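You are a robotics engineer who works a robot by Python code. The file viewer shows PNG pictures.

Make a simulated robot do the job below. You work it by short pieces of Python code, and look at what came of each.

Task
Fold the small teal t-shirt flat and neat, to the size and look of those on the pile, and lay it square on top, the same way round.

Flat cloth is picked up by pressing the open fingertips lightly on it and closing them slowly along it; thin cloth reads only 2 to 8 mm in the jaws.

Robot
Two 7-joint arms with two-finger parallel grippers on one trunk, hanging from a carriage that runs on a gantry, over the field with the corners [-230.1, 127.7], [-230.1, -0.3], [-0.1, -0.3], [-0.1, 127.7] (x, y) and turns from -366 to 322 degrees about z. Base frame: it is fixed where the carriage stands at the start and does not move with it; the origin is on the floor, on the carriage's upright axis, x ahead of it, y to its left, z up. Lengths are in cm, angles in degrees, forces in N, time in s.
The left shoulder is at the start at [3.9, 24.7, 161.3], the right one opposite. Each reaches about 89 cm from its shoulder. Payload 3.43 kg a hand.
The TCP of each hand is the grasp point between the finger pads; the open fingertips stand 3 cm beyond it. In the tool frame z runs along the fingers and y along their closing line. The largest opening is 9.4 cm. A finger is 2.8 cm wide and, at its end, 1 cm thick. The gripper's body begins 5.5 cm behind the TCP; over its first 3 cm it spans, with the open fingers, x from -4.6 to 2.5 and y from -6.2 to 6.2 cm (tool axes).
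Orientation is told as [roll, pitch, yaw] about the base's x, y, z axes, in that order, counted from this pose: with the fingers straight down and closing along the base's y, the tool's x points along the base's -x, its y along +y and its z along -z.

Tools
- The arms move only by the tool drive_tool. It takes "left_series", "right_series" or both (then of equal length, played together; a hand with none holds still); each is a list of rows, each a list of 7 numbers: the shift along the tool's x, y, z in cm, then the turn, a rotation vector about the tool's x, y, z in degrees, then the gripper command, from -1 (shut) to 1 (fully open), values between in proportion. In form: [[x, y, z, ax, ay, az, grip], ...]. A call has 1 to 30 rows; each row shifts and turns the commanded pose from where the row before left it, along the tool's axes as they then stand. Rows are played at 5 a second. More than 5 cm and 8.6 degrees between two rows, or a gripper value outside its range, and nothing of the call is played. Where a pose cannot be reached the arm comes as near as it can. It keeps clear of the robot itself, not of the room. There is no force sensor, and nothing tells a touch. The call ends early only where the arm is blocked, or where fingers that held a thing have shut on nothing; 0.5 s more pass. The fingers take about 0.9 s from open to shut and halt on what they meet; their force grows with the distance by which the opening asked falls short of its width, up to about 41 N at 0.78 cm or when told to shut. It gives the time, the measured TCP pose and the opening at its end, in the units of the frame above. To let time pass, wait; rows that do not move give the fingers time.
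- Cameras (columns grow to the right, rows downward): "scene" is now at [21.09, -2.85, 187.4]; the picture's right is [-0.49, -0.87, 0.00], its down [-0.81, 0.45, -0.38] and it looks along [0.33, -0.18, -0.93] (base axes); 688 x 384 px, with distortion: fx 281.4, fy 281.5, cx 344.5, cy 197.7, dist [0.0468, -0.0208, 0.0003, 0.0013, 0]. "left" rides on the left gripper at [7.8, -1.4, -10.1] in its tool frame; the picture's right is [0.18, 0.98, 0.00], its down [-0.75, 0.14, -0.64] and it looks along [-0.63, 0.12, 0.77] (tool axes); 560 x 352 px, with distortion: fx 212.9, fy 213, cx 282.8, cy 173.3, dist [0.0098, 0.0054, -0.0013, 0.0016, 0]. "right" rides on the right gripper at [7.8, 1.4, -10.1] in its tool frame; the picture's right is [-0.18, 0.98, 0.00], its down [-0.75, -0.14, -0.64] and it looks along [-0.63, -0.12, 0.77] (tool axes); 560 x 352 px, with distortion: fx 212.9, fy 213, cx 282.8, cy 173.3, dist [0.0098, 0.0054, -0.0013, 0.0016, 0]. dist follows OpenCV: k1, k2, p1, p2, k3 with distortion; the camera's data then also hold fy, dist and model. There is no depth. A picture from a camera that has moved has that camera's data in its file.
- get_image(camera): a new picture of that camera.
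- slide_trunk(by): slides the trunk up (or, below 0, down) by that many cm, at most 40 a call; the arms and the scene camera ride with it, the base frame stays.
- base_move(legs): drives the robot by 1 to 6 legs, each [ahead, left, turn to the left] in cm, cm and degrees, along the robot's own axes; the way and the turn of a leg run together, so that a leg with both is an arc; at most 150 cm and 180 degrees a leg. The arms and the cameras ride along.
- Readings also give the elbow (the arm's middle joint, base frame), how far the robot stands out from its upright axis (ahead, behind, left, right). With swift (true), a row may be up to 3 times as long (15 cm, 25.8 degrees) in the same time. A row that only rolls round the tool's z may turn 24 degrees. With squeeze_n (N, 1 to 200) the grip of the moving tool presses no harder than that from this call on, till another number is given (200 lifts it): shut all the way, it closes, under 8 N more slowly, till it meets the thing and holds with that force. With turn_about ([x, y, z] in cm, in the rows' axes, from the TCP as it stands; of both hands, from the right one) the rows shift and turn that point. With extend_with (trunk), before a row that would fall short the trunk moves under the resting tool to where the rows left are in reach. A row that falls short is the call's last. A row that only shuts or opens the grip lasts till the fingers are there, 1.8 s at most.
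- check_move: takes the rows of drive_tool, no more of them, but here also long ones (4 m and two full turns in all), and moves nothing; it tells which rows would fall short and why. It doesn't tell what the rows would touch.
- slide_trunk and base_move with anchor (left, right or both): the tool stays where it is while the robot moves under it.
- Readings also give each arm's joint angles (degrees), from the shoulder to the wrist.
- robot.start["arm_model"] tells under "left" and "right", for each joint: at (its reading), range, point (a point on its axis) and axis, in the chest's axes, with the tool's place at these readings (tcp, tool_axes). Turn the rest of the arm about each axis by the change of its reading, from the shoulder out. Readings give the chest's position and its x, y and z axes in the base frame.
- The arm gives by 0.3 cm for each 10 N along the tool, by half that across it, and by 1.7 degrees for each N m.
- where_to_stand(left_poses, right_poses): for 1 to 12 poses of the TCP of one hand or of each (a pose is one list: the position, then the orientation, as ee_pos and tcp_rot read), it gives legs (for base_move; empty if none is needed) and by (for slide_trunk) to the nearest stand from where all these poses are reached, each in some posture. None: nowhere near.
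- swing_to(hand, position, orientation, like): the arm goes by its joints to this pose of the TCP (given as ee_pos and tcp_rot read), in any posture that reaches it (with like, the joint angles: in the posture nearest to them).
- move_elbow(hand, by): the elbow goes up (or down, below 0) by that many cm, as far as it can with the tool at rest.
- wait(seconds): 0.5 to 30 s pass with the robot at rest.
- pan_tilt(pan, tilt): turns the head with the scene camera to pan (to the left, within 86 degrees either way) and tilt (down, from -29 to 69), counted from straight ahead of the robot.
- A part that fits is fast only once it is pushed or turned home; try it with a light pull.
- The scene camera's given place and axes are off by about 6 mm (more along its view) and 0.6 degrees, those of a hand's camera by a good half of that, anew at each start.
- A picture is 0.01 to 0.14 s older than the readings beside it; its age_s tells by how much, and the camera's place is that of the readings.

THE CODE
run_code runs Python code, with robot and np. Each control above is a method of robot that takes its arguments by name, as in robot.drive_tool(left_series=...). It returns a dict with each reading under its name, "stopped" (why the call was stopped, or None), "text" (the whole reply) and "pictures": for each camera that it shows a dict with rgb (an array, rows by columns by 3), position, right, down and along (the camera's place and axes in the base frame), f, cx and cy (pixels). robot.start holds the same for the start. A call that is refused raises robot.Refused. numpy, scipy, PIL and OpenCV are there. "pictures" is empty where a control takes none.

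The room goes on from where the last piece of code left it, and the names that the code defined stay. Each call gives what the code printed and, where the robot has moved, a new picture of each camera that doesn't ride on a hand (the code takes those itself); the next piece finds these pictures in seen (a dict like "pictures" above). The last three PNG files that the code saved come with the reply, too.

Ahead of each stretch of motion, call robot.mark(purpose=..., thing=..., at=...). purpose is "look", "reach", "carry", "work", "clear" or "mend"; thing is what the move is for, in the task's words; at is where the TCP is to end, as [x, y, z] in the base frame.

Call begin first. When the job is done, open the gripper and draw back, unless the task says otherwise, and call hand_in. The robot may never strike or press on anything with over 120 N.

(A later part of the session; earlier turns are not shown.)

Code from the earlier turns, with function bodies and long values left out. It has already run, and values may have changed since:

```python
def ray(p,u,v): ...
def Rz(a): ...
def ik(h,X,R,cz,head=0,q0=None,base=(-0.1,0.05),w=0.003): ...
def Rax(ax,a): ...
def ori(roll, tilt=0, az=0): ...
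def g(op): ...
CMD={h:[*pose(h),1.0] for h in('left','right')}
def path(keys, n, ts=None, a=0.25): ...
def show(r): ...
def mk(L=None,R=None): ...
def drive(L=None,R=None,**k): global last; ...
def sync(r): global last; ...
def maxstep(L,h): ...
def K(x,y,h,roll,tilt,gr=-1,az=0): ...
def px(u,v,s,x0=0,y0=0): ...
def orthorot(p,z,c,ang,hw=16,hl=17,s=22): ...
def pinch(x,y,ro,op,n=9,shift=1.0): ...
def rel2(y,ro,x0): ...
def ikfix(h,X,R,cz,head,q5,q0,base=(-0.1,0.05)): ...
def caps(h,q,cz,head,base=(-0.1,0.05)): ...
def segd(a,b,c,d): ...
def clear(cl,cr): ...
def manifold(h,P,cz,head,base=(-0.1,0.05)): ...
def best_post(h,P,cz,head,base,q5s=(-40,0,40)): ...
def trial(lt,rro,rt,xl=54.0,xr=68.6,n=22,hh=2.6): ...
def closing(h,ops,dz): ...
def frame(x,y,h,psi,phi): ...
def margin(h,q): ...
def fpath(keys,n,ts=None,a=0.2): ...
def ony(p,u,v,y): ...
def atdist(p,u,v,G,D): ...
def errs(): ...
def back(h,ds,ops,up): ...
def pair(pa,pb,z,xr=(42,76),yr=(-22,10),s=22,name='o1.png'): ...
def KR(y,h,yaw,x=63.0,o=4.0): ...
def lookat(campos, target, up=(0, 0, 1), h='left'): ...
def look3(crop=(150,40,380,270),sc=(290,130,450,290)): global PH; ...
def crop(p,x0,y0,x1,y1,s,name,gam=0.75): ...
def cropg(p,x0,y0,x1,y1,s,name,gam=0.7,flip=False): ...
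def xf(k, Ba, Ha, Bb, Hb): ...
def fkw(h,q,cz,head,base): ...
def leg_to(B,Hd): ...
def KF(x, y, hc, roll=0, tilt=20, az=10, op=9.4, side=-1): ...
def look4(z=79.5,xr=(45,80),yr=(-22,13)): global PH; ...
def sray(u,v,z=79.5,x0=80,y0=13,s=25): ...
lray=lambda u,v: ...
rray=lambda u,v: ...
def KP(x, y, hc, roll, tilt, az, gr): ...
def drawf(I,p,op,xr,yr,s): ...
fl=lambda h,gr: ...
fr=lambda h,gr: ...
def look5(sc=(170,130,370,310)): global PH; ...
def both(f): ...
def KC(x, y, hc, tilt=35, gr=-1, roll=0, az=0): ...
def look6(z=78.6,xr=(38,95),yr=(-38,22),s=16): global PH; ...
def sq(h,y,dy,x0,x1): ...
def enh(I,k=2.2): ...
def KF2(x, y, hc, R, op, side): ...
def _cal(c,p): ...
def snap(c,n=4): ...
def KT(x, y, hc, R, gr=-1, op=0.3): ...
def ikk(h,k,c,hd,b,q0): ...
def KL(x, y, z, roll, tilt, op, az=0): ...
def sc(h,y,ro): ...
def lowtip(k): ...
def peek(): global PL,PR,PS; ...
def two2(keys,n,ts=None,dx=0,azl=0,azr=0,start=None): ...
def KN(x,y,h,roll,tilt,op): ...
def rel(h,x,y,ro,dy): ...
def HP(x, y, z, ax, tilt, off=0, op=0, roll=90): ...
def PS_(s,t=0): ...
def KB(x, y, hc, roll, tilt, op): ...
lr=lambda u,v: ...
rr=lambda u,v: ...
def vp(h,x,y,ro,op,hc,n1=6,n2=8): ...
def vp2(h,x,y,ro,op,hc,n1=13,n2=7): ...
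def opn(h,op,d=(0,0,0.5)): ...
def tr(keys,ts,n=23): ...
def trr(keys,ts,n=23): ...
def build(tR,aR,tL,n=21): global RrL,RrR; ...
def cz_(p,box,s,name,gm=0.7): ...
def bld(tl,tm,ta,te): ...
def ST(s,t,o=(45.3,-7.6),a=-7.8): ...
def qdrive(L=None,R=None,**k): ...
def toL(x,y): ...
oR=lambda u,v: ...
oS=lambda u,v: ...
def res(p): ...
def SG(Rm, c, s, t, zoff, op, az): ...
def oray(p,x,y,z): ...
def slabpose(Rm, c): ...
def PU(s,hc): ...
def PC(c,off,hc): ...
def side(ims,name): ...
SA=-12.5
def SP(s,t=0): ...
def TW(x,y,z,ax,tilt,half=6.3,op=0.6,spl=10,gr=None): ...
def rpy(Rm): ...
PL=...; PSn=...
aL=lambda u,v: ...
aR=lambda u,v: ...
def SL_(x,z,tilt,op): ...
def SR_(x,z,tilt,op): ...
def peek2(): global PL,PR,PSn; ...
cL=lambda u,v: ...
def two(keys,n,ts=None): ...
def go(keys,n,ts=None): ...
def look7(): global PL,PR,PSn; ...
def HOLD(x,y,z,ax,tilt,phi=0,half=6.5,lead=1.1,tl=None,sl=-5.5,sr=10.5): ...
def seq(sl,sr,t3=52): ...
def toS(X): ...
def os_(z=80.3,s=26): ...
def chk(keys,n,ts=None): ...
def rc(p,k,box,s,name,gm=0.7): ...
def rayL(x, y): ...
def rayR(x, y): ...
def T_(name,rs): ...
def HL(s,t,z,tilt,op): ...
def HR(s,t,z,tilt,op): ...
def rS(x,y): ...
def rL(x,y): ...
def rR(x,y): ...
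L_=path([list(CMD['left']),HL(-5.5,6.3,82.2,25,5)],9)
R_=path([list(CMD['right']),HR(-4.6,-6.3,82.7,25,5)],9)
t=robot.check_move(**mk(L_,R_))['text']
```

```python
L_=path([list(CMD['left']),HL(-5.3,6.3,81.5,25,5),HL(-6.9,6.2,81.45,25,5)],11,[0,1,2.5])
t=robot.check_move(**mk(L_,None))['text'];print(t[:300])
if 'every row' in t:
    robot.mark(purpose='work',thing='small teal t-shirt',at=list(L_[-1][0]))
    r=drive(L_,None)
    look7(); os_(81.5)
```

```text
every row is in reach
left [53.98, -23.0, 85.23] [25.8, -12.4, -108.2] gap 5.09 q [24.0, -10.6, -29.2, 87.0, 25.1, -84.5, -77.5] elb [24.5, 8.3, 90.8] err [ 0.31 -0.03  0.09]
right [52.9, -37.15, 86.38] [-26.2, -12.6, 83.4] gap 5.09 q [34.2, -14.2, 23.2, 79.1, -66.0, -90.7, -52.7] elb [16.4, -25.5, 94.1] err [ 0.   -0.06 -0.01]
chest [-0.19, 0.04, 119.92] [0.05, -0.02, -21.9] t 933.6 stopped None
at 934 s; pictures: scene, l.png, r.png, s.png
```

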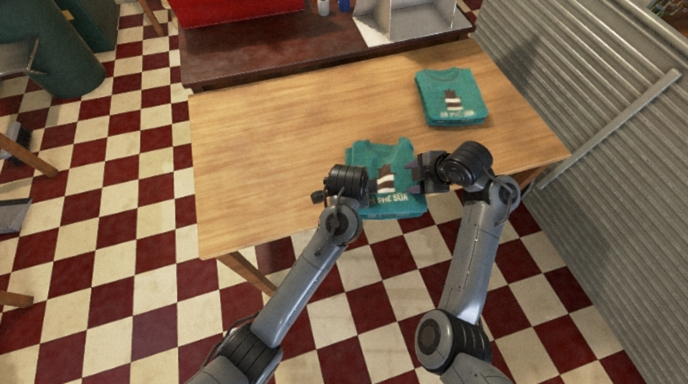

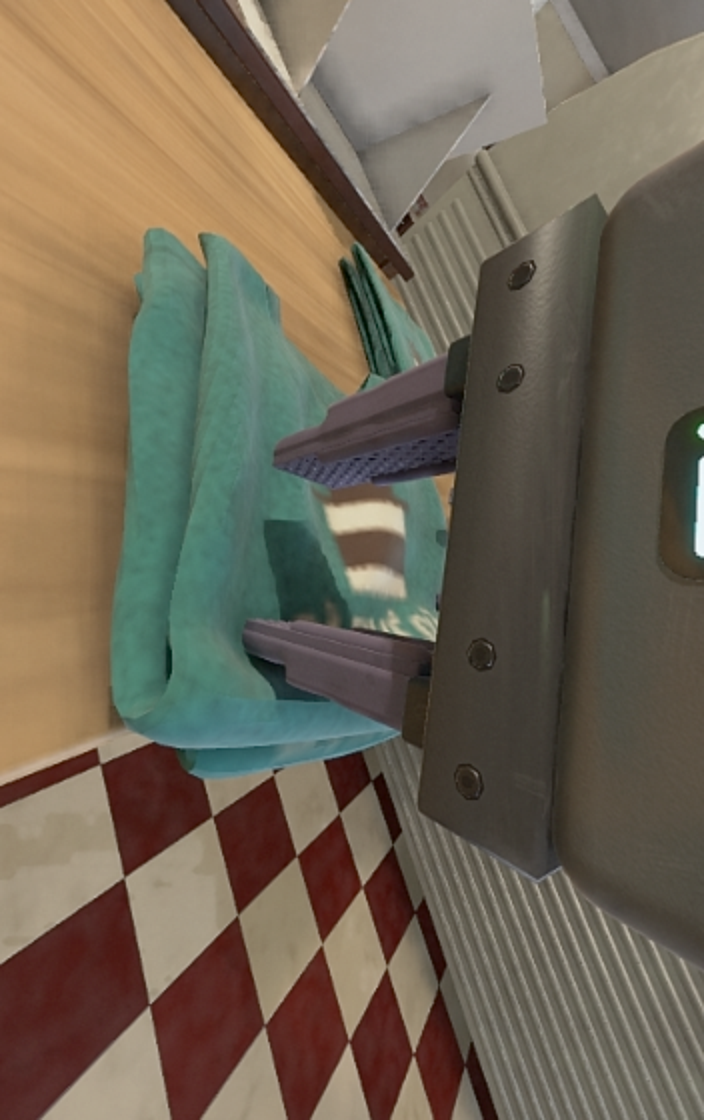

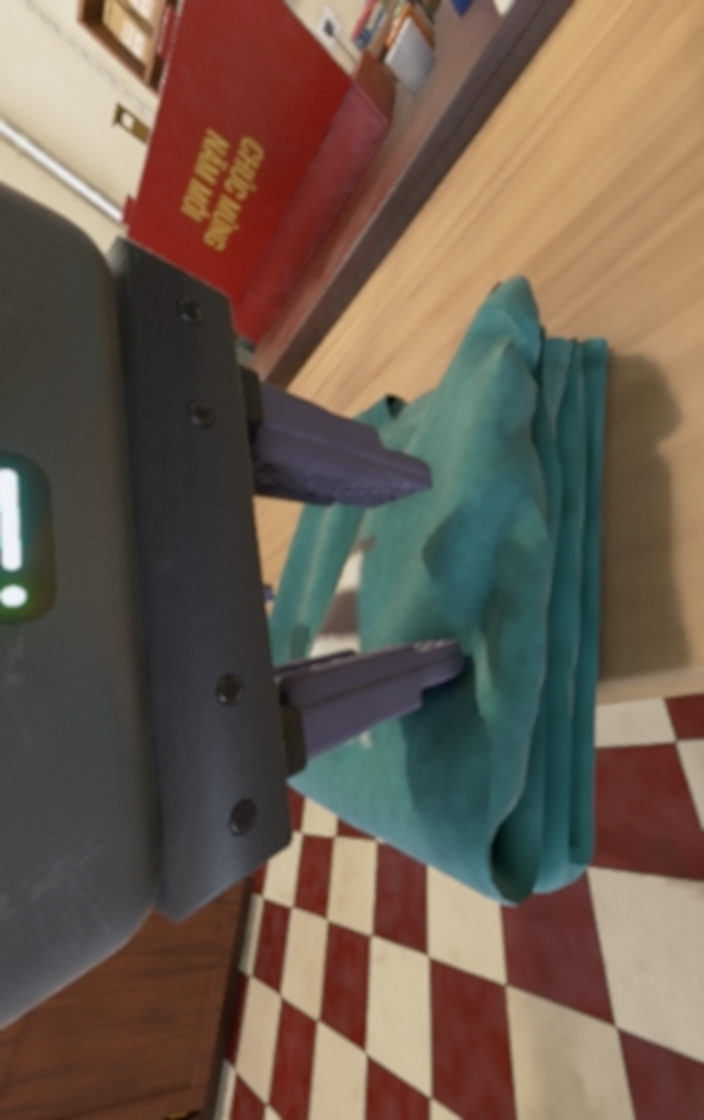

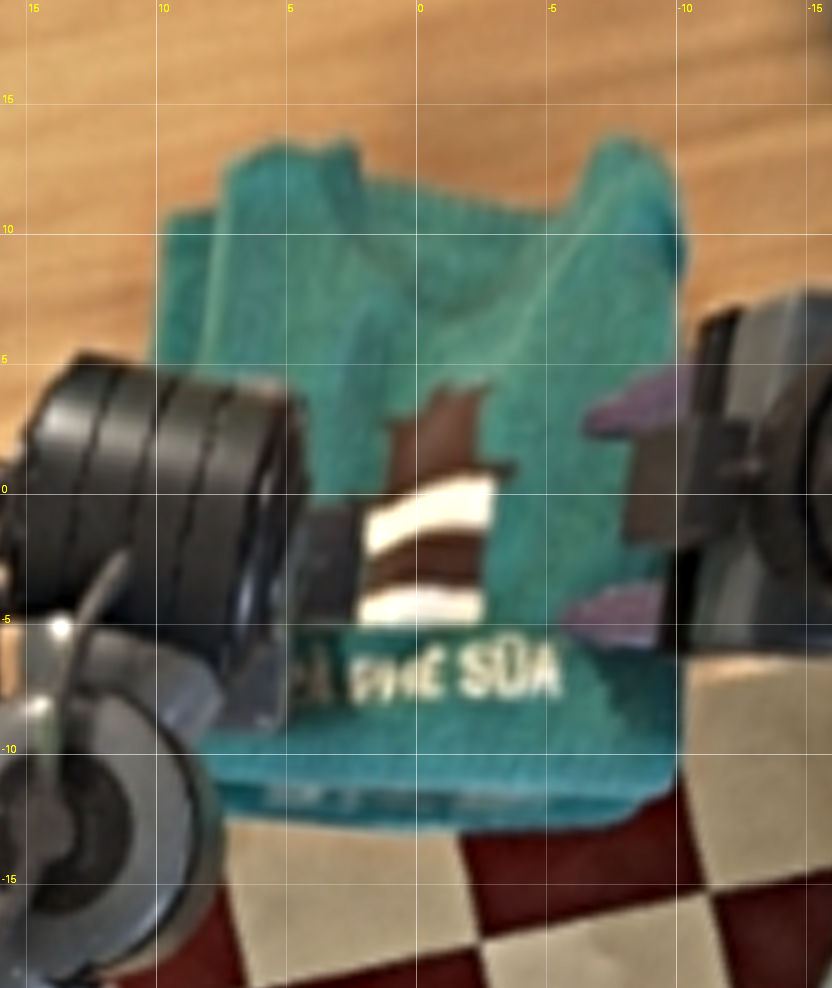

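```python
def FLAT(x,y,z,az,pitch,op):
    # fingertips' centre at (x,y,z), fingers level along azimuth az, nose down by pitch
    R=Rz(az)@Rax('y',pitch)@ori(90,90)
    return (np.array([x,y,z])-3*R[:,2],R,g(op))
PC=np.array([82.7,-64.4]);PA=-13
def PP(s,t=0): return PC+Rz(PA)[:2,:2]@np.array([s,t])
poses=[FLAT(*SP(-16,0),80,SA,0,8),FLAT(*SP(-8.8,0),79.3,SA,0,2),FLAT(*SP(-8.8,0),90,SA,0,2),FLAT(60,-46,90,SA,2,2),FLAT(*PP(-12),85,PA,6,2),FLAT(*PP(-17),85,PA,6,6)]
print(rpy(poses[0][1]),poses[0][1].round(2))
for head in (-21.9,-10,0,10):
  for cz in (105,112,120):
    q=np.array([20,0,10,90,0,-10,-100.]);out=[]
    for X,R,_ in poses:
        q,e,a=ik('right',X,R,cz,head,q);out.append((q.round().astype(int).tolist(),round(e,1),round(a,1)))
    print(head,cz,out[0],out[1],out[4])
```

```text
[-9.00000000e+01 -1.27222187e-14  7.75000000e+01] [[-0.22 -0.    0.98]
 [-0.98  0.   -0.22]
 [-0.   -1.   -0.  ]]
-21.9 105 ([-24, -7, -18, 128, 4, -15, -104], np.float64(0.0), np.float64(0.0)) ([-12, -9, -15, 117, 4, -16, -103], np.float64(0.0), np.float64(0.0)) ([50, 8, 8, 46, -20, -13, -89], np.float64(0.0), np.float64(0.0))
-21.9 112 ([-25, -6, -15, 118, 2, -4, -102], np.float64(0.0), np.float64(0.0)) ([-13, -8, -14, 107, 3, -6, -101], np.float64(0.0), np.float64(0.0)) ([52, 10, 0, 32, -18, 1, -85], np.float64(0.0), np.float64(0.0))
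-21.9 120 ([-24, -8, -11, 104, -2, 8, -102], np.float64(0.0), np.float64(0.0)) ([-12, -9, -10, 93, -1, 7, -101], np.float64(0.0), np.float64(0.0)) ([59, 11, -36, 10, 0, 21, -55], np.float64(1.6), np.float64(0.8))
-10 105 ([-32, -8, -9, 135, 6, -12, -103], np.float64(0.0), np.float64(0.0)) ([-19, -9, -6, 124, 6, -15, -102], np.float64(0.0), np.float64(0.0)) ([37, 17, 18, 65, -23, -19, -82], np.float64(0.0), np.float64(0.0))
-10 112 ([-32, 0, -13, 124, 13, -1, -97], np.float64(0.0), np.float64(0.0)) ([-19, -1, -10, 114, 12, -5, -95], np.float64(0.0), np.float64(0.0)) ([34, 22, 7, 57, -17, -7, -75], np.float64(0.0), np.float64(0.0))
-10 120 ([-30, -2, -10, 110, 10, 10, -95], np.float64(0.0), np.float64(0.0)) ([-18, -5, -5, 101, 6, 8, -96], np.float64(0.0), np.float64(0.0)) ([38, 21, 5, 39, -15, 7, -80], np.float64(0.0), np.float64(0.0))
0 105 ([-40, -6, -5, 139, 13, -8, -100], np.float64(0.0), np.float64(0.0)) ([-25, -5, -1, 130, 12, -14, -98], np.float64(0.0), np.float64(0.0)) ([24, 28, 24, 76, -23, -19, -70], np.float64(0.0), np.float64(0.0))
0 112 ([-40, -10, 0, 128, 6, 3, -98], np.float64(0.0), np.float64(0.0)) ([-26, -3, -1, 120, 12, -3, -94], np.float64(0.0), np.float64(0.0)) ([21, 29, 18, 68, -17, -9, -69], np.float64(0.0), np.float64(0.0))
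0 120 ([-36, -10, 2, 114, 5, 14, -95], np.float64(0.0), np.float64(0.0)) ([-24, -6, 2, 106, 8, 9, -93], np.float64(0.0), np.float64(0.0)) ([22, 28, 15, 55, -14, 3, -73], np.float64(0.0), np.float64(0.0))
10 105 ([-47, 5, -7, 143, 31, -4, -94], np.float64(0.0), np.float64(0.0)) ([-34, 8, -2, 135, 29, -12, -91], np.float64(0.0), np.float64(0.0)) ([14, 87, -43, 83, 23, -18, 3], np.float64(0.0), np.float64(0.0))
10 112 ([-45, -20, 10, 132, 1, 7, -96], np.float64(0.0), np.float64(0.0)) ([-32, -15, 14, 124, 3, 0, -95], np.float64(0.0), np.float64(0.0)) ([7, 31, 35, 76, -20, -10, -67], np.float64(0.0), np.float64(0.0))
10 120 ([-41, -18, 13, 117, 1, 17, -94], np.float64(0.0), np.float64(0.0)) ([-29, -14, 15, 110, 3, 12, -94], np.float64(0.0), np.float64(0.0)) ([8, 30, 31, 64, -16, 2, -71], np.float64(0.0), np.float64(0.0))
at 934 s; pictures: none, as the robot has not moved
```

```python
a=list(CMD['left']);b=list(CMD['right'])
kL=HL(-6.9,7,87,26,6);L_=path([a,kL,(np.array([48,2,100.]),Rz(5)@kL[1],1)],20,[0,1,3.5])
kR=HR(-4.6,-6.8,88,27,6);mid=FLAT(45,-40,95,SA-10,30,8)
R_=path([b,kR,mid],20,[0,1,3.5])
print(maxstep(R_,'right'),maxstep(L_,'left'));t=robot.check_move(**mk(L_,R_))['text'];print(t[:300])
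if 'every row' in t:
    robot.mark(purpose='clear',thing='small teal t-shirt',at=list(R_[-1][0]))
    r=drive(L_,R_)
    PSn=snap('scene',6);os_(81.5)
```

```text
(np.float64(1.38), np.float64(3.43)) (np.float64(3.18), np.float64(0.43))
left hand would fall short: row 17, 18, 19, 20 (row 17: joint 6 at its end (1 is at the shoulder); short by 1.5 cm and 0.0 degrees; another posture of the arm reaches the last pose; with extend_with the robot looks for a place from which the rows are in reach)
right hand would fall short: row 6 (row
at 934 s; pictures: scene
```

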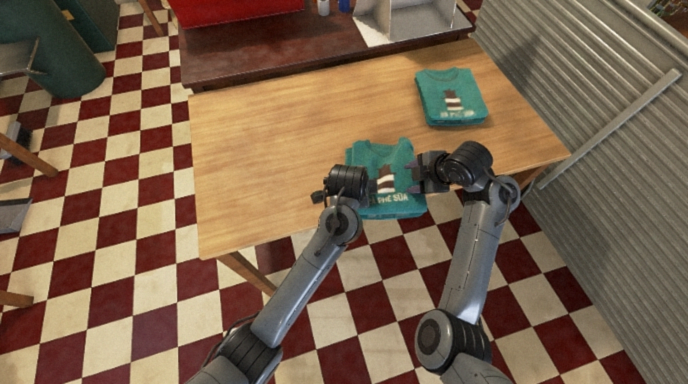

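```python
print(t[300:800])
def tryp(L_,R_):
    t=robot.check_move(**mk(L_,R_))['text'];print(np.round(maxstep(L_,'left'),1) if L_ else '',np.round(maxstep(R_,'right'),1) if R_ else '',t[:420]);return 'every row' in t
kL=HL(-6.9,7,87,30,6);L_=path([a,kL,(np.array([48,0,97.]),Rz(5)@HL(0,0,0,45,6)[1],1)],20,[0,1,3.5])
for ti in (32,38):
    kR=HR(-4.6,-6.6,88,ti,6);mid=FLAT(45,-38,95,SA-5,25,8)
    R_=path([b,kR,mid],20,[0,1,3.5])
    if tryp(L_,R_): break
```

```text
6: the arm would meet the robot's body; short by 1.0 cm and 0.0 degrees; another posture of the arm reaches the last pose; with extend_with the robot looks for a place from which the rows are in reach)
[2.9 1.4] [1.3 3.2] right hand would fall short: row 6 (row 6: the arm would meet the robot's body; short by 1.0 cm and 2.0 degrees; another posture of the arm reaches the last pose; with extend_with the robot looks for a place from which the rows are in reach)
[2.9 1.4] [1.3 2.8] every row is in reach
at 934 s; pictures: scene
```

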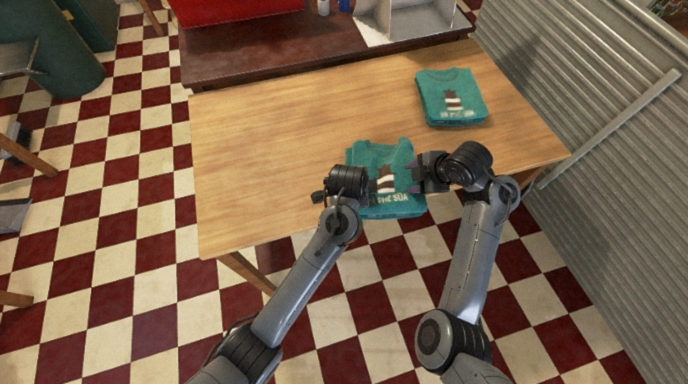

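```python
robot.mark(purpose='clear',thing='small teal t-shirt',at=list(R_[-1][0]))
r=drive(L_,R_)
look7();os_(81.5)
```

```text
left [48.02, -0.01, 97.0] [45.5, -10.0, -107.5] gap 9.23 q [7.4, 28.1, -32.7, 140.7, 36.0, -91.9, -73.7] elb [24.1, 32.4, 89.8] err [ 0.02 -0.01  0.  ]
right [42.32, -37.25, 96.12] [-64.9, -0.3, 72.5] gap 7.83 q [9.2, 36.0, -30.8, 128.3, 10.7, -62.3, -56.0] elb [-6.1, -44.2, 92.3] err [-0.09 -0.07 -0.15]
chest [-0.24, 0.07, 119.9] [0.05, -0.02, -21.9] t 938.2 stopped None
at 938 s; pictures: scene, l.png, r.png, s.png
```

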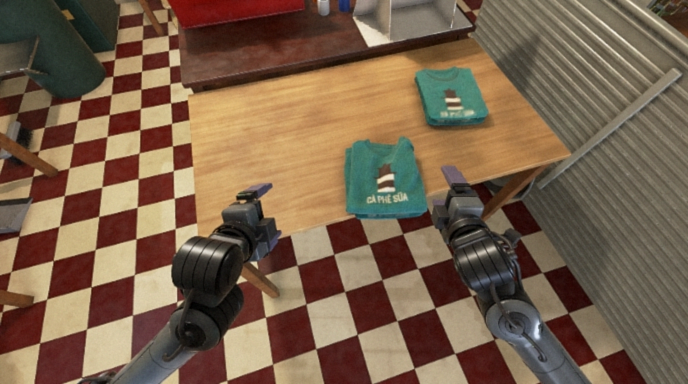

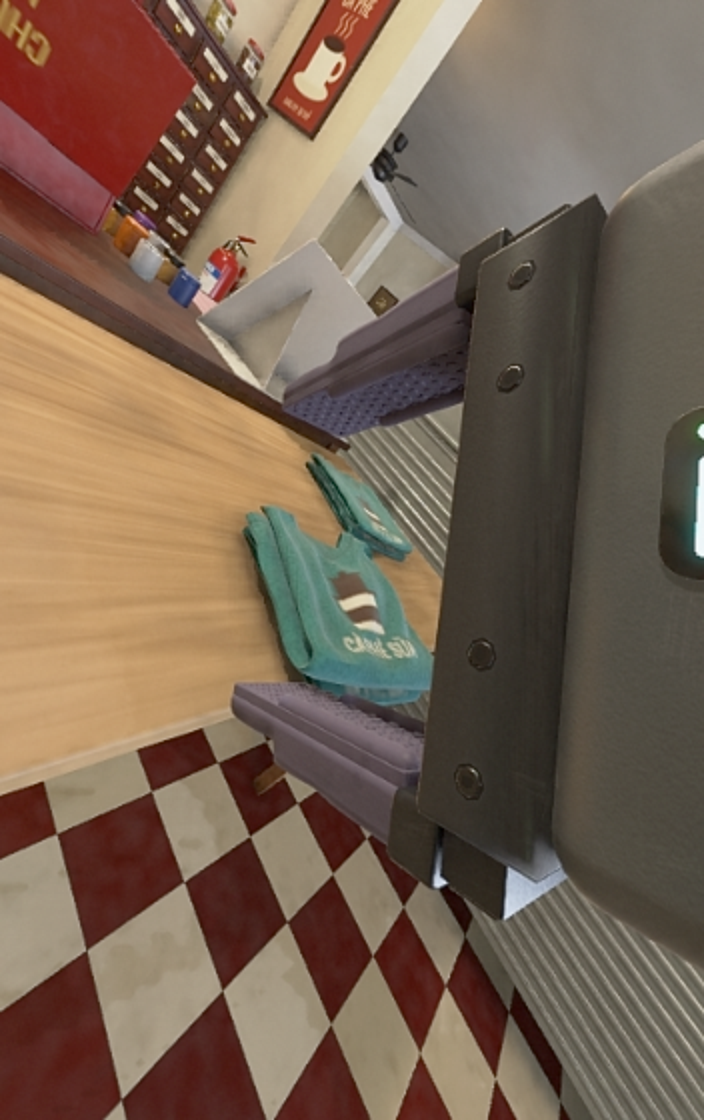

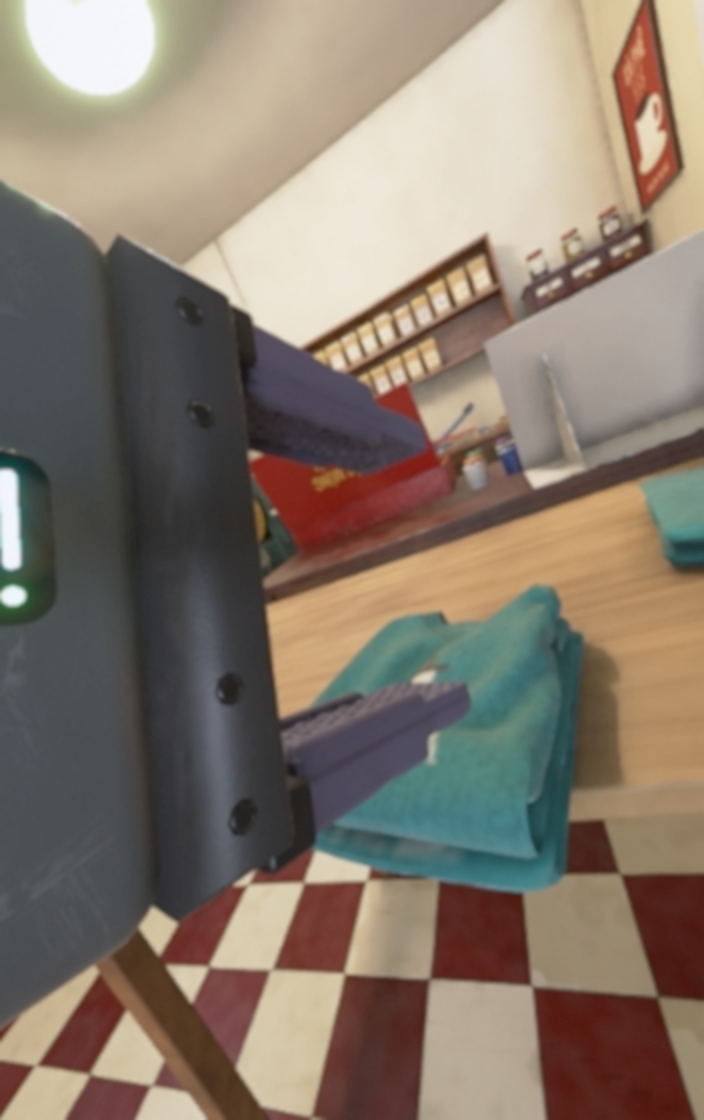

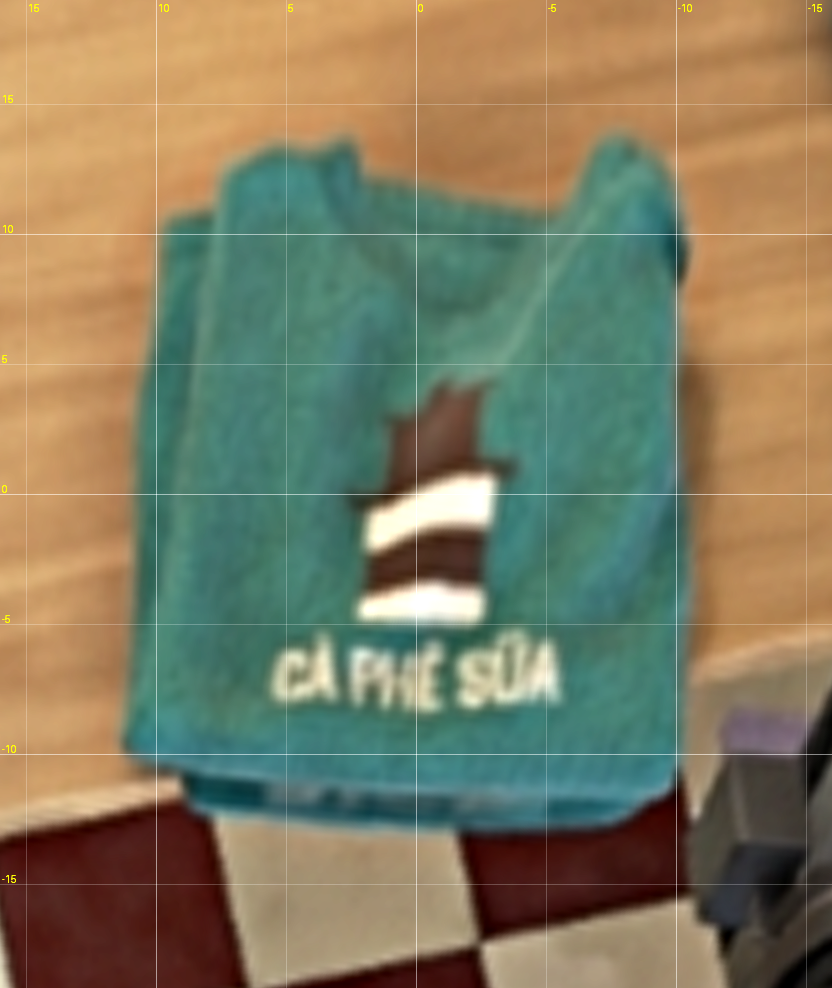

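```python
robot.mark(purpose='reach',thing='top shirt of the pile with the folded t-shirt on it',at=list(CMD['right'][0]))
leg=leg_to((-0.1,0.0),-4);print(leg)
r=robot.base_move(legs=[leg],anchor='right');sync(r);show(r);print(r['text'][:300])
```

```text
[-0.15128138987600595, -0.014181382657672603, 17.9]
left [45.56, 14.69, 96.94] [45.9, -10.0, -89.4] gap 9.23 q [7.7, 29.1, -33.4, 140.7, 35.5, -91.4, -71.9] elb [13.1, 38.8, 90.0] err [0. 0. 0.]
right [42.12, -37.36, 96.2] [-65.2, 0.1, 72.2] gap 7.83 q [-16.3, 55.6, -16.4, 140.2, 34.1, -61.7, -56.2] elb [-3.0, -51.9, 99.9] err [0. 0. 0.]
chest [-0.46, 0.08, 119.86] [-0.94, -0.11, -4.6] t 941.3 stopped None
clock: 941.3
left_ee_pos: [45.56, 14.69, 96.94]
left_tcp_rot: [45.9, -10.0, -89.4]
left_finger_gap: 9.23
left_joint angles: [7.7, 29.1, -33.4, 140.7, 35.5, -91.4, -71.9]
left_elbow: [13.1, 38.8, 90.0]
right_ee_pos: [42.12, -37.36, 96.2]
right_tcp_rot: [-65.2, 0.1, 72.2]
right_finger_gap: 7.83
right_
at 941 s; pictures: scene
```

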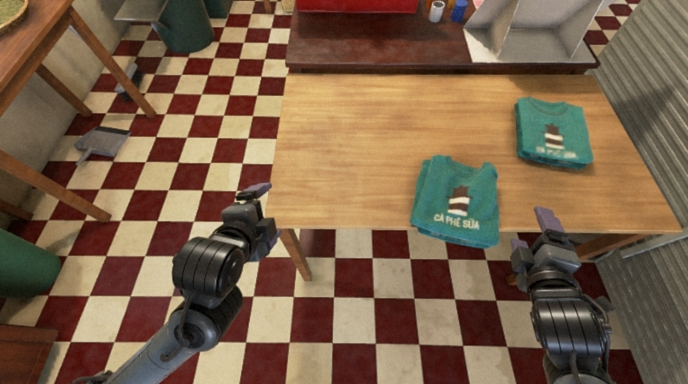

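```python
b=list(CMD['right'])
R_=path([b,FLAT(*SP(-16,-3),86,SA-2,10,9.4),FLAT(*SP(-14.3,0),79.8,SA,0,9.4)],16,[0,1.2,2.2])
if tryp(None,R_):
    robot.mark(purpose='reach',thing='top shirt of the pile with the folded t-shirt on it',at=list(R_[-1][0]))
    r=drive(None,R_)
    look7();os_(80)
```

```text
[2.  2.2] every row is in reach
left [45.59, 14.73, 96.96] [45.9, -10.0, -89.4] gap 9.23 q [7.6, 29.2, -33.4, 140.7, 35.5, -91.3, -71.9] elb [13.1, 38.8, 90.1] err [0.03 0.04 0.02]
right [41.02, -27.22, 79.81] [-89.7, -0.1, 77.6] gap 9.31 q [-15.2, 29.6, -42.8, 107.0, 56.3, -0.6, -72.3] elb [-5.1, -39.2, 89.9] err [0.01 0.04 0.01]
chest [-0.44, 0.1, 119.89] [-0.94, -0.11, -4.5] t 944.7 stopped None
at 945 s; pictures: scene, l.png, r.png, s.png
```

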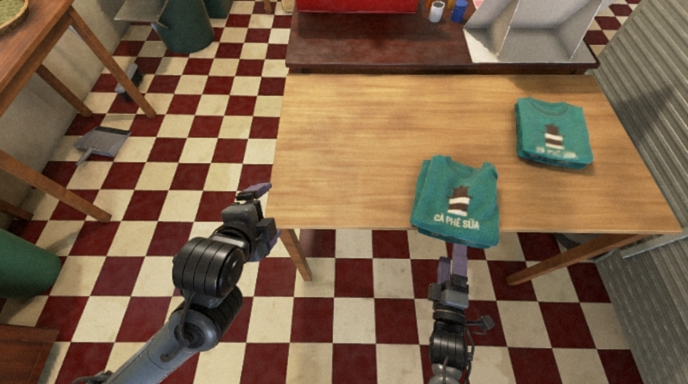

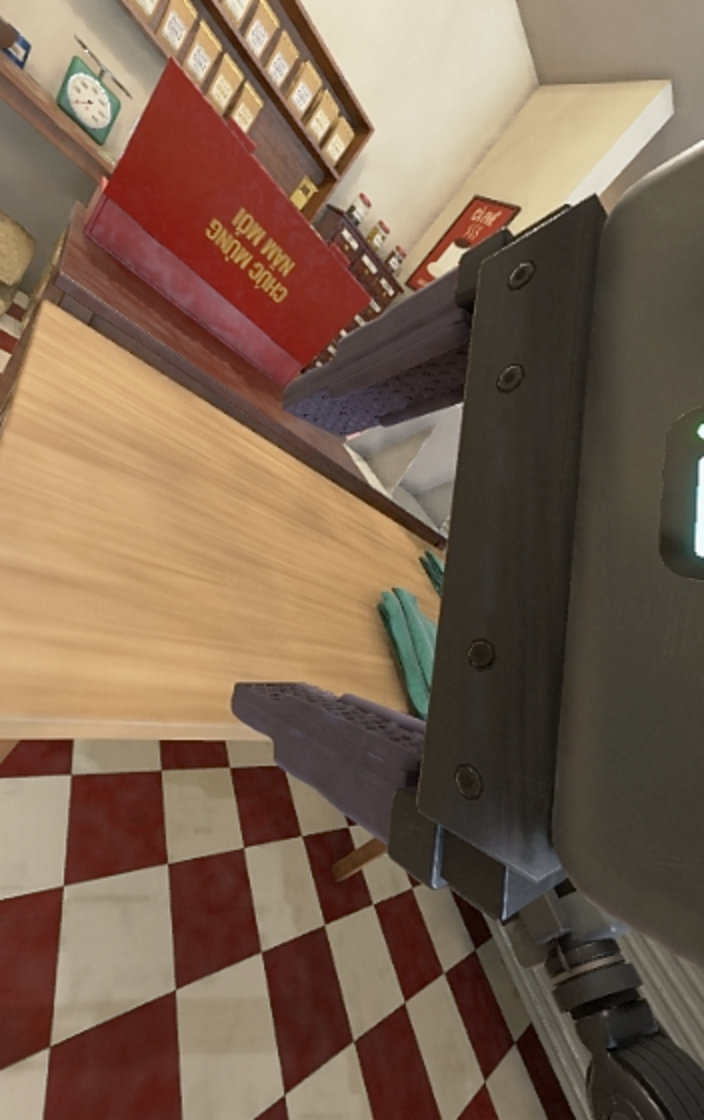

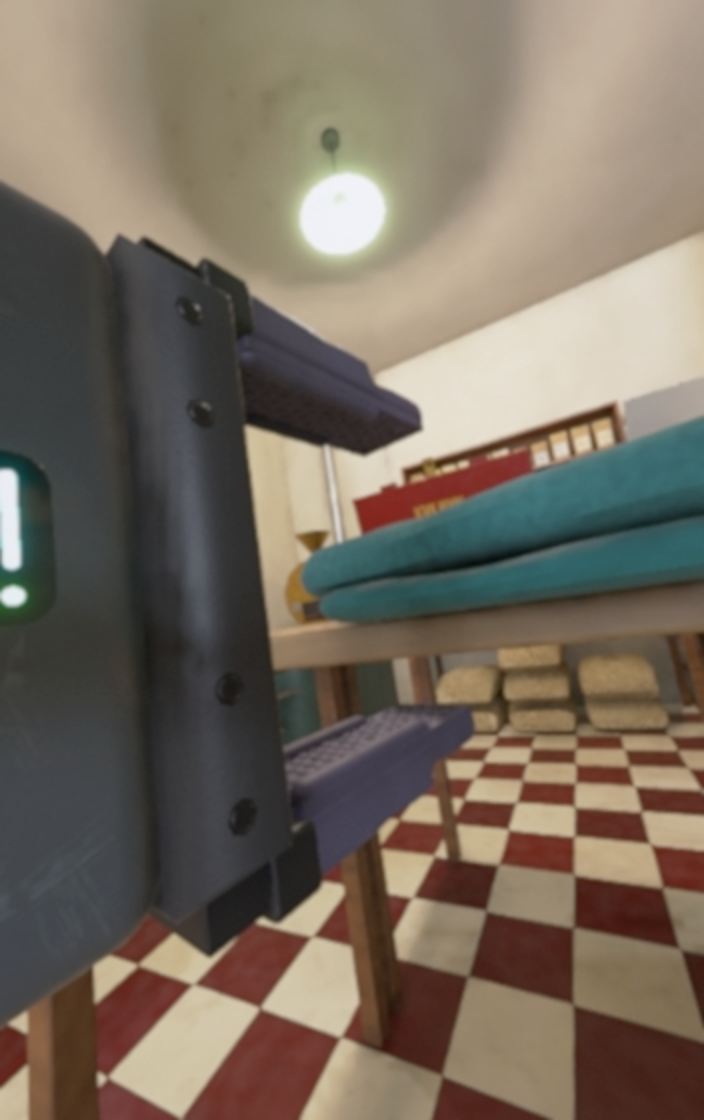

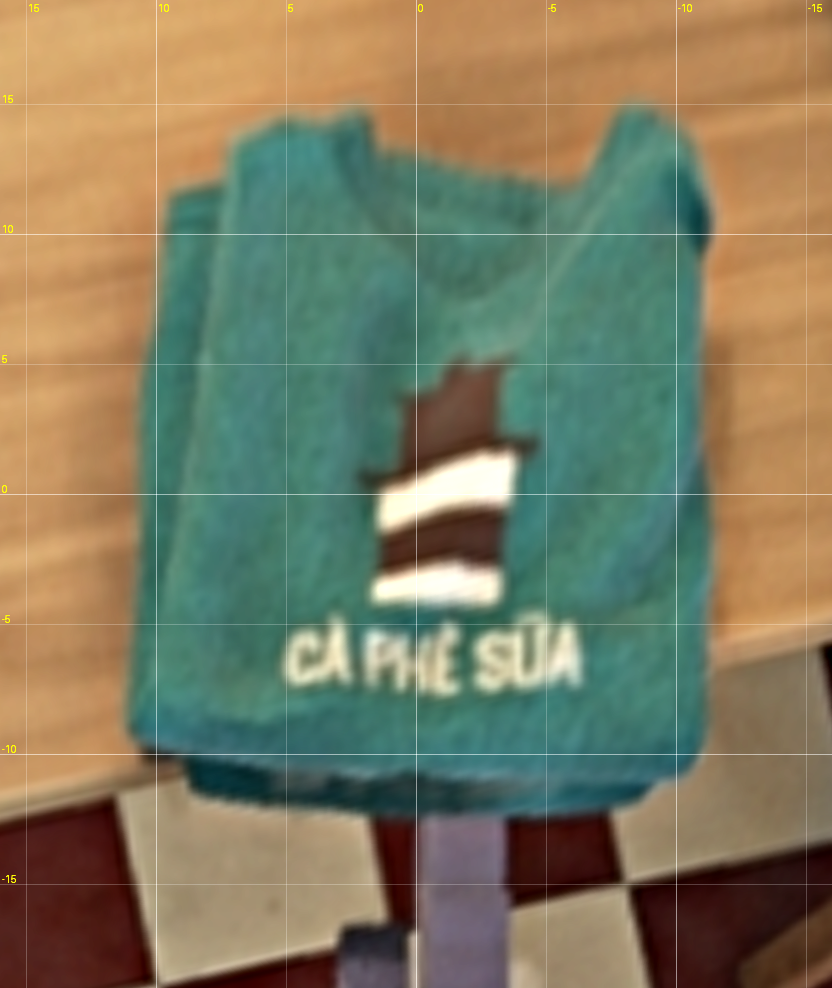

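```python
b=list(CMD['right'])
k1=FLAT(*SP(-8.75,0),79.4,SA,0,9.4)
R_=path([b,k1],7)
R_+=[(k1[0]+[0,0,-0.02*i],k1[1],g(op)) for i,op in enumerate((8,6.5,5,4,3,2.3,1.5))]
R_+=[(R_[-1][0],k1[1],-1)]*2
if tryp(None,R_):
    robot.mark(purpose='reach',thing='top shirt of the pile with the folded t-shirt on it',at=list(R_[-1][0]))
    r=drive(None,R_)
    look7();os_(81.5)
```

```text
[1. 0.] every row is in reach
left [45.6, 14.68, 96.96] [45.9, -10.0, -89.4] gap 9.23 q [7.6, 29.2, -33.4, 140.7, 35.6, -91.3, -71.9] elb [13.1, 38.8, 90.1] err [ 0.04 -0.01  0.02]
right [46.46, -28.45, 79.68] [-91.4, 0.0, 77.5] gap 2.43 q [-8.2, 27.3, -40.6, 99.7, 52.1, -1.3, -69.3] elb [-1.3, -38.3, 88.8] err [0.03 0.01 0.4 ]
chest [-0.43, 0.07, 119.9] [-0.94, -0.11, -4.5] t 959.0 stopped None
at 969 s; pictures: scene, l.png, r.png, s.png
```

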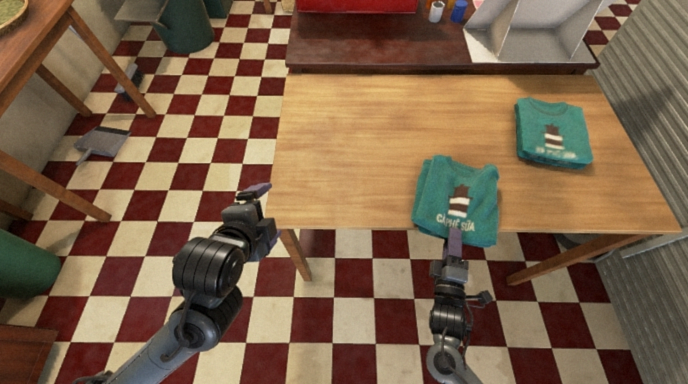

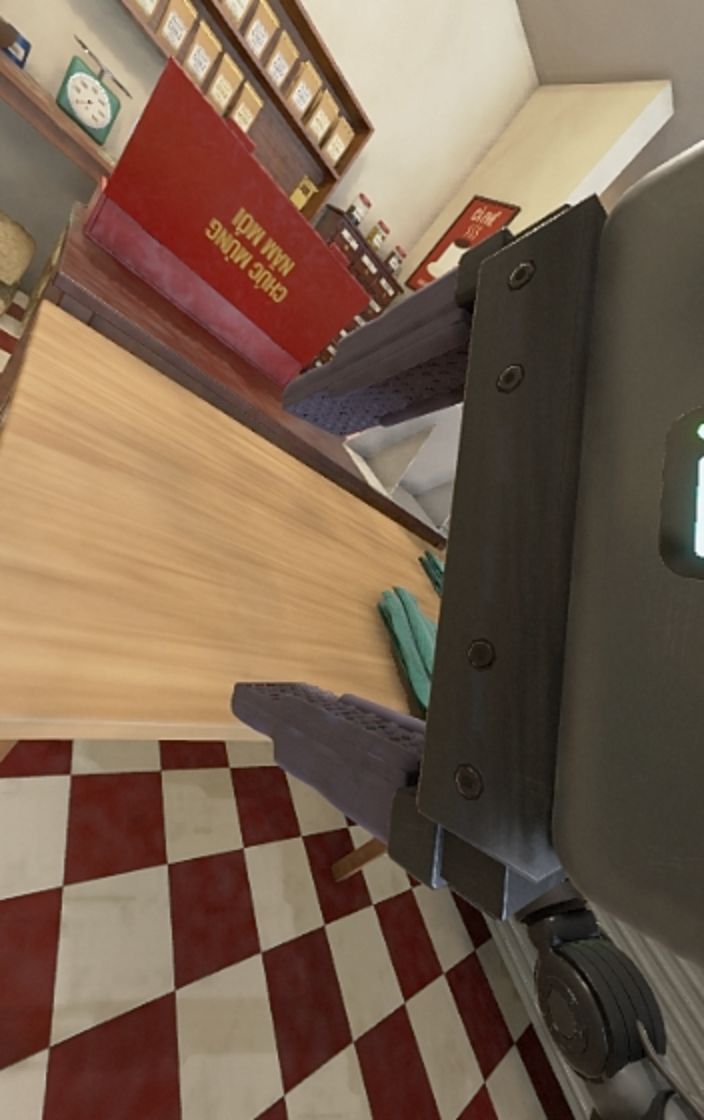

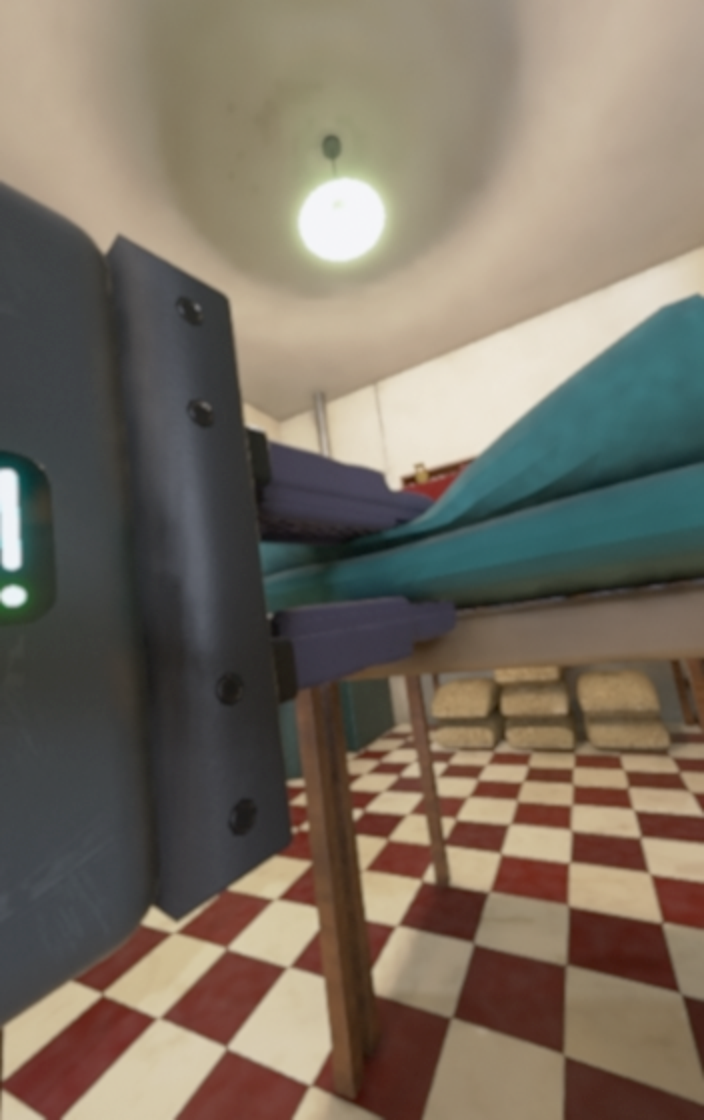

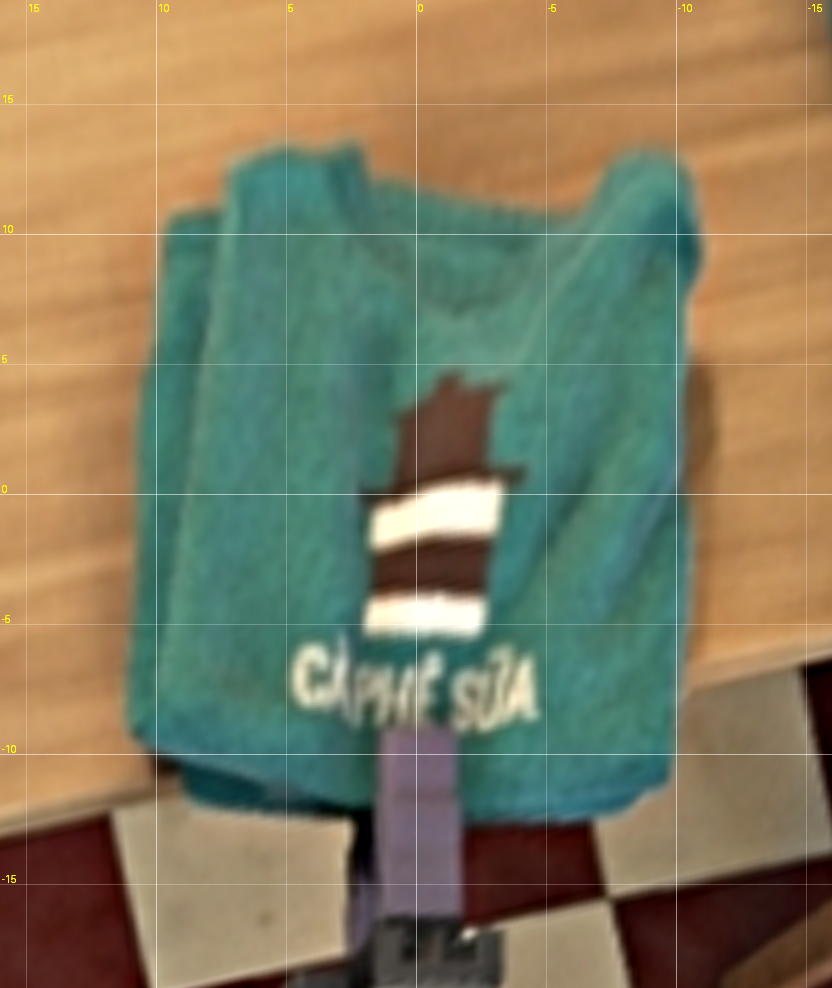

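```python
b=list(CMD['right'])
def FL(*a): k=FLAT(*a,2.4);return (k[0],k[1],-1)
R_=path([b,FL(*SP(-8.75,0),81,SA,-1),FL(*SP(-8.75,0),88.5,SA,-1)],12,[0,1,2.4])
if tryp(None,R_):
    robot.mark(purpose='carry',thing='top shirt of the pile with the folded t-shirt on it',at=list(R_[-1][0]))
    r=drive(None,R_)
    look7();rc(PL,1,(120,240,260,400),6,'l.png',0.8)
```

```text
[1.6 0.2] every row is in reach
left [45.67, 14.65, 96.97] [45.9, -10.0, -89.4] gap 9.23 q [7.6, 29.1, -33.4, 140.7, 35.5, -91.4, -71.9] elb [13.1, 38.8, 90.1] err [ 0.11 -0.04  0.03]
right [46.64, -28.46, 88.63] [-89.3, 0.2, 77.5] gap 2.74 q [-8.2, 32.4, -38.9, 117.2, 52.5, -15.5, -78.3] elb [-1.3, -41.1, 90.2] err [ 0.21 -0.    0.18]
chest [-0.37, 0.05, 119.88] [-0.93, -0.11, -4.5] t 973.9 stopped None
at 984 s; pictures: scene, r.png, s.png, l.png
```

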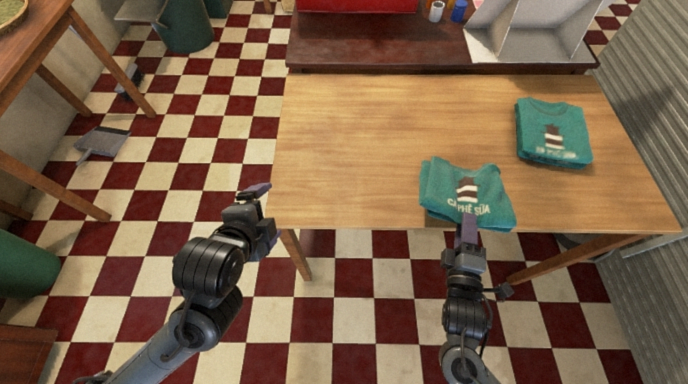

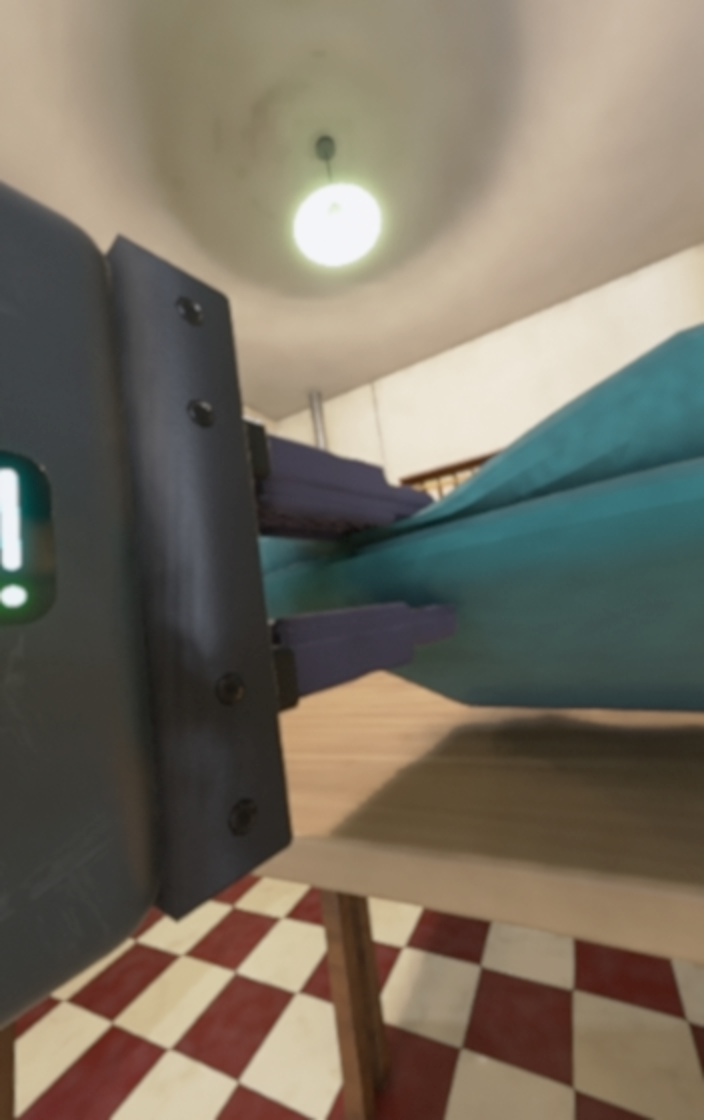

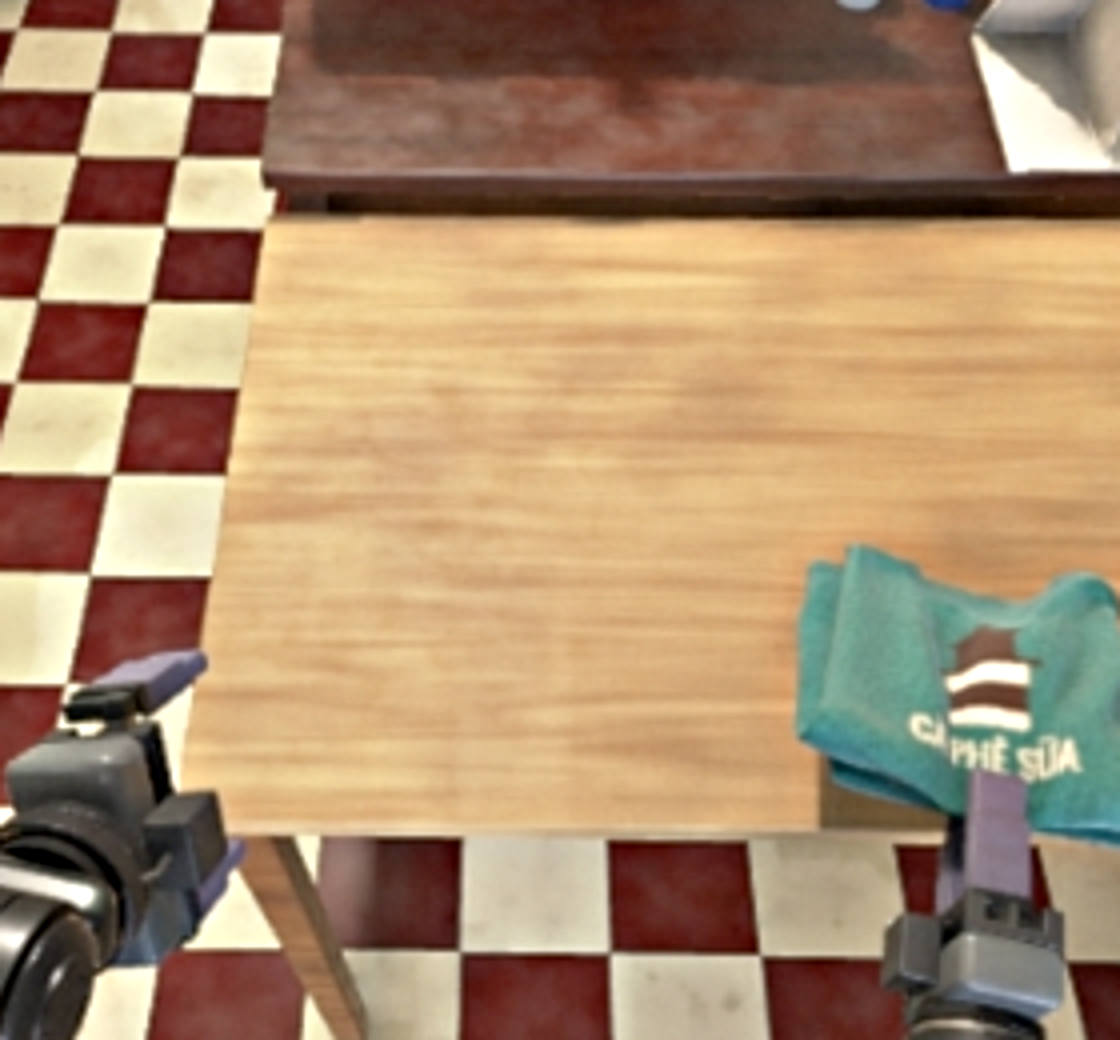

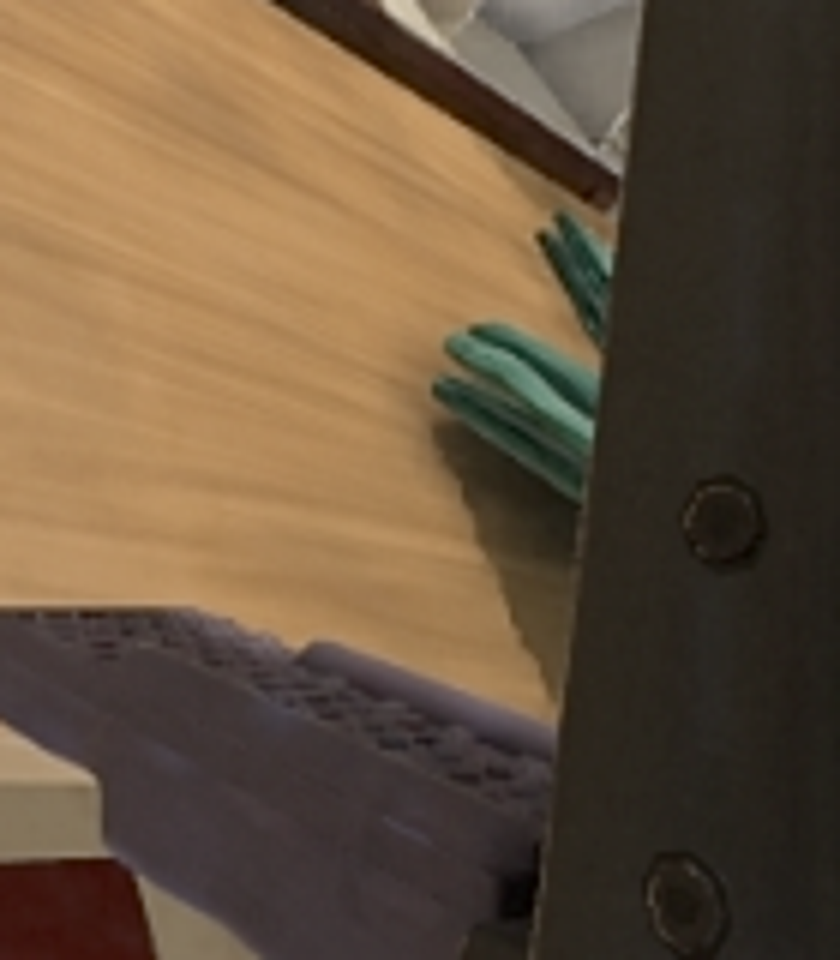

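```python
b=list(CMD['right'])
R_=path([b,FL(*SP(-9.8,0),84.5,SA,0),FL(*SP(-10.3,0),79.7,SA,0)],14,[0,1,2.2])
if tryp(None,R_):
    robot.mark(purpose='mend',thing='top shirt of the pile with the folded t-shirt on it',at=list(R_[-1][0]))
    r=drive(None,R_)
    look7();os_(81.5)
```

```text
[0.8 0.2] every row is in reach
left [45.59, 14.69, 96.95] [45.9, -10.0, -89.4] gap 9.23 q [7.6, 29.2, -33.4, 140.7, 35.5, -91.4, -71.9] elb [13.1, 38.8, 90.1] err [0.03 0.   0.01]
right [44.93, -28.07, 79.91] [-91.7, -0.1, 77.4] gap 2.39 q [-10.1, 27.8, -41.2, 101.7, 53.6, -0.5, -70.1] elb [-2.4, -38.5, 89.0] err [0.01 0.05 0.21]
chest [-0.44, 0.07, 119.88] [-0.94, -0.11, -4.5] t 990.6 stopped None
at 1000 s; pictures: scene, l.png, r.png, s.png
```

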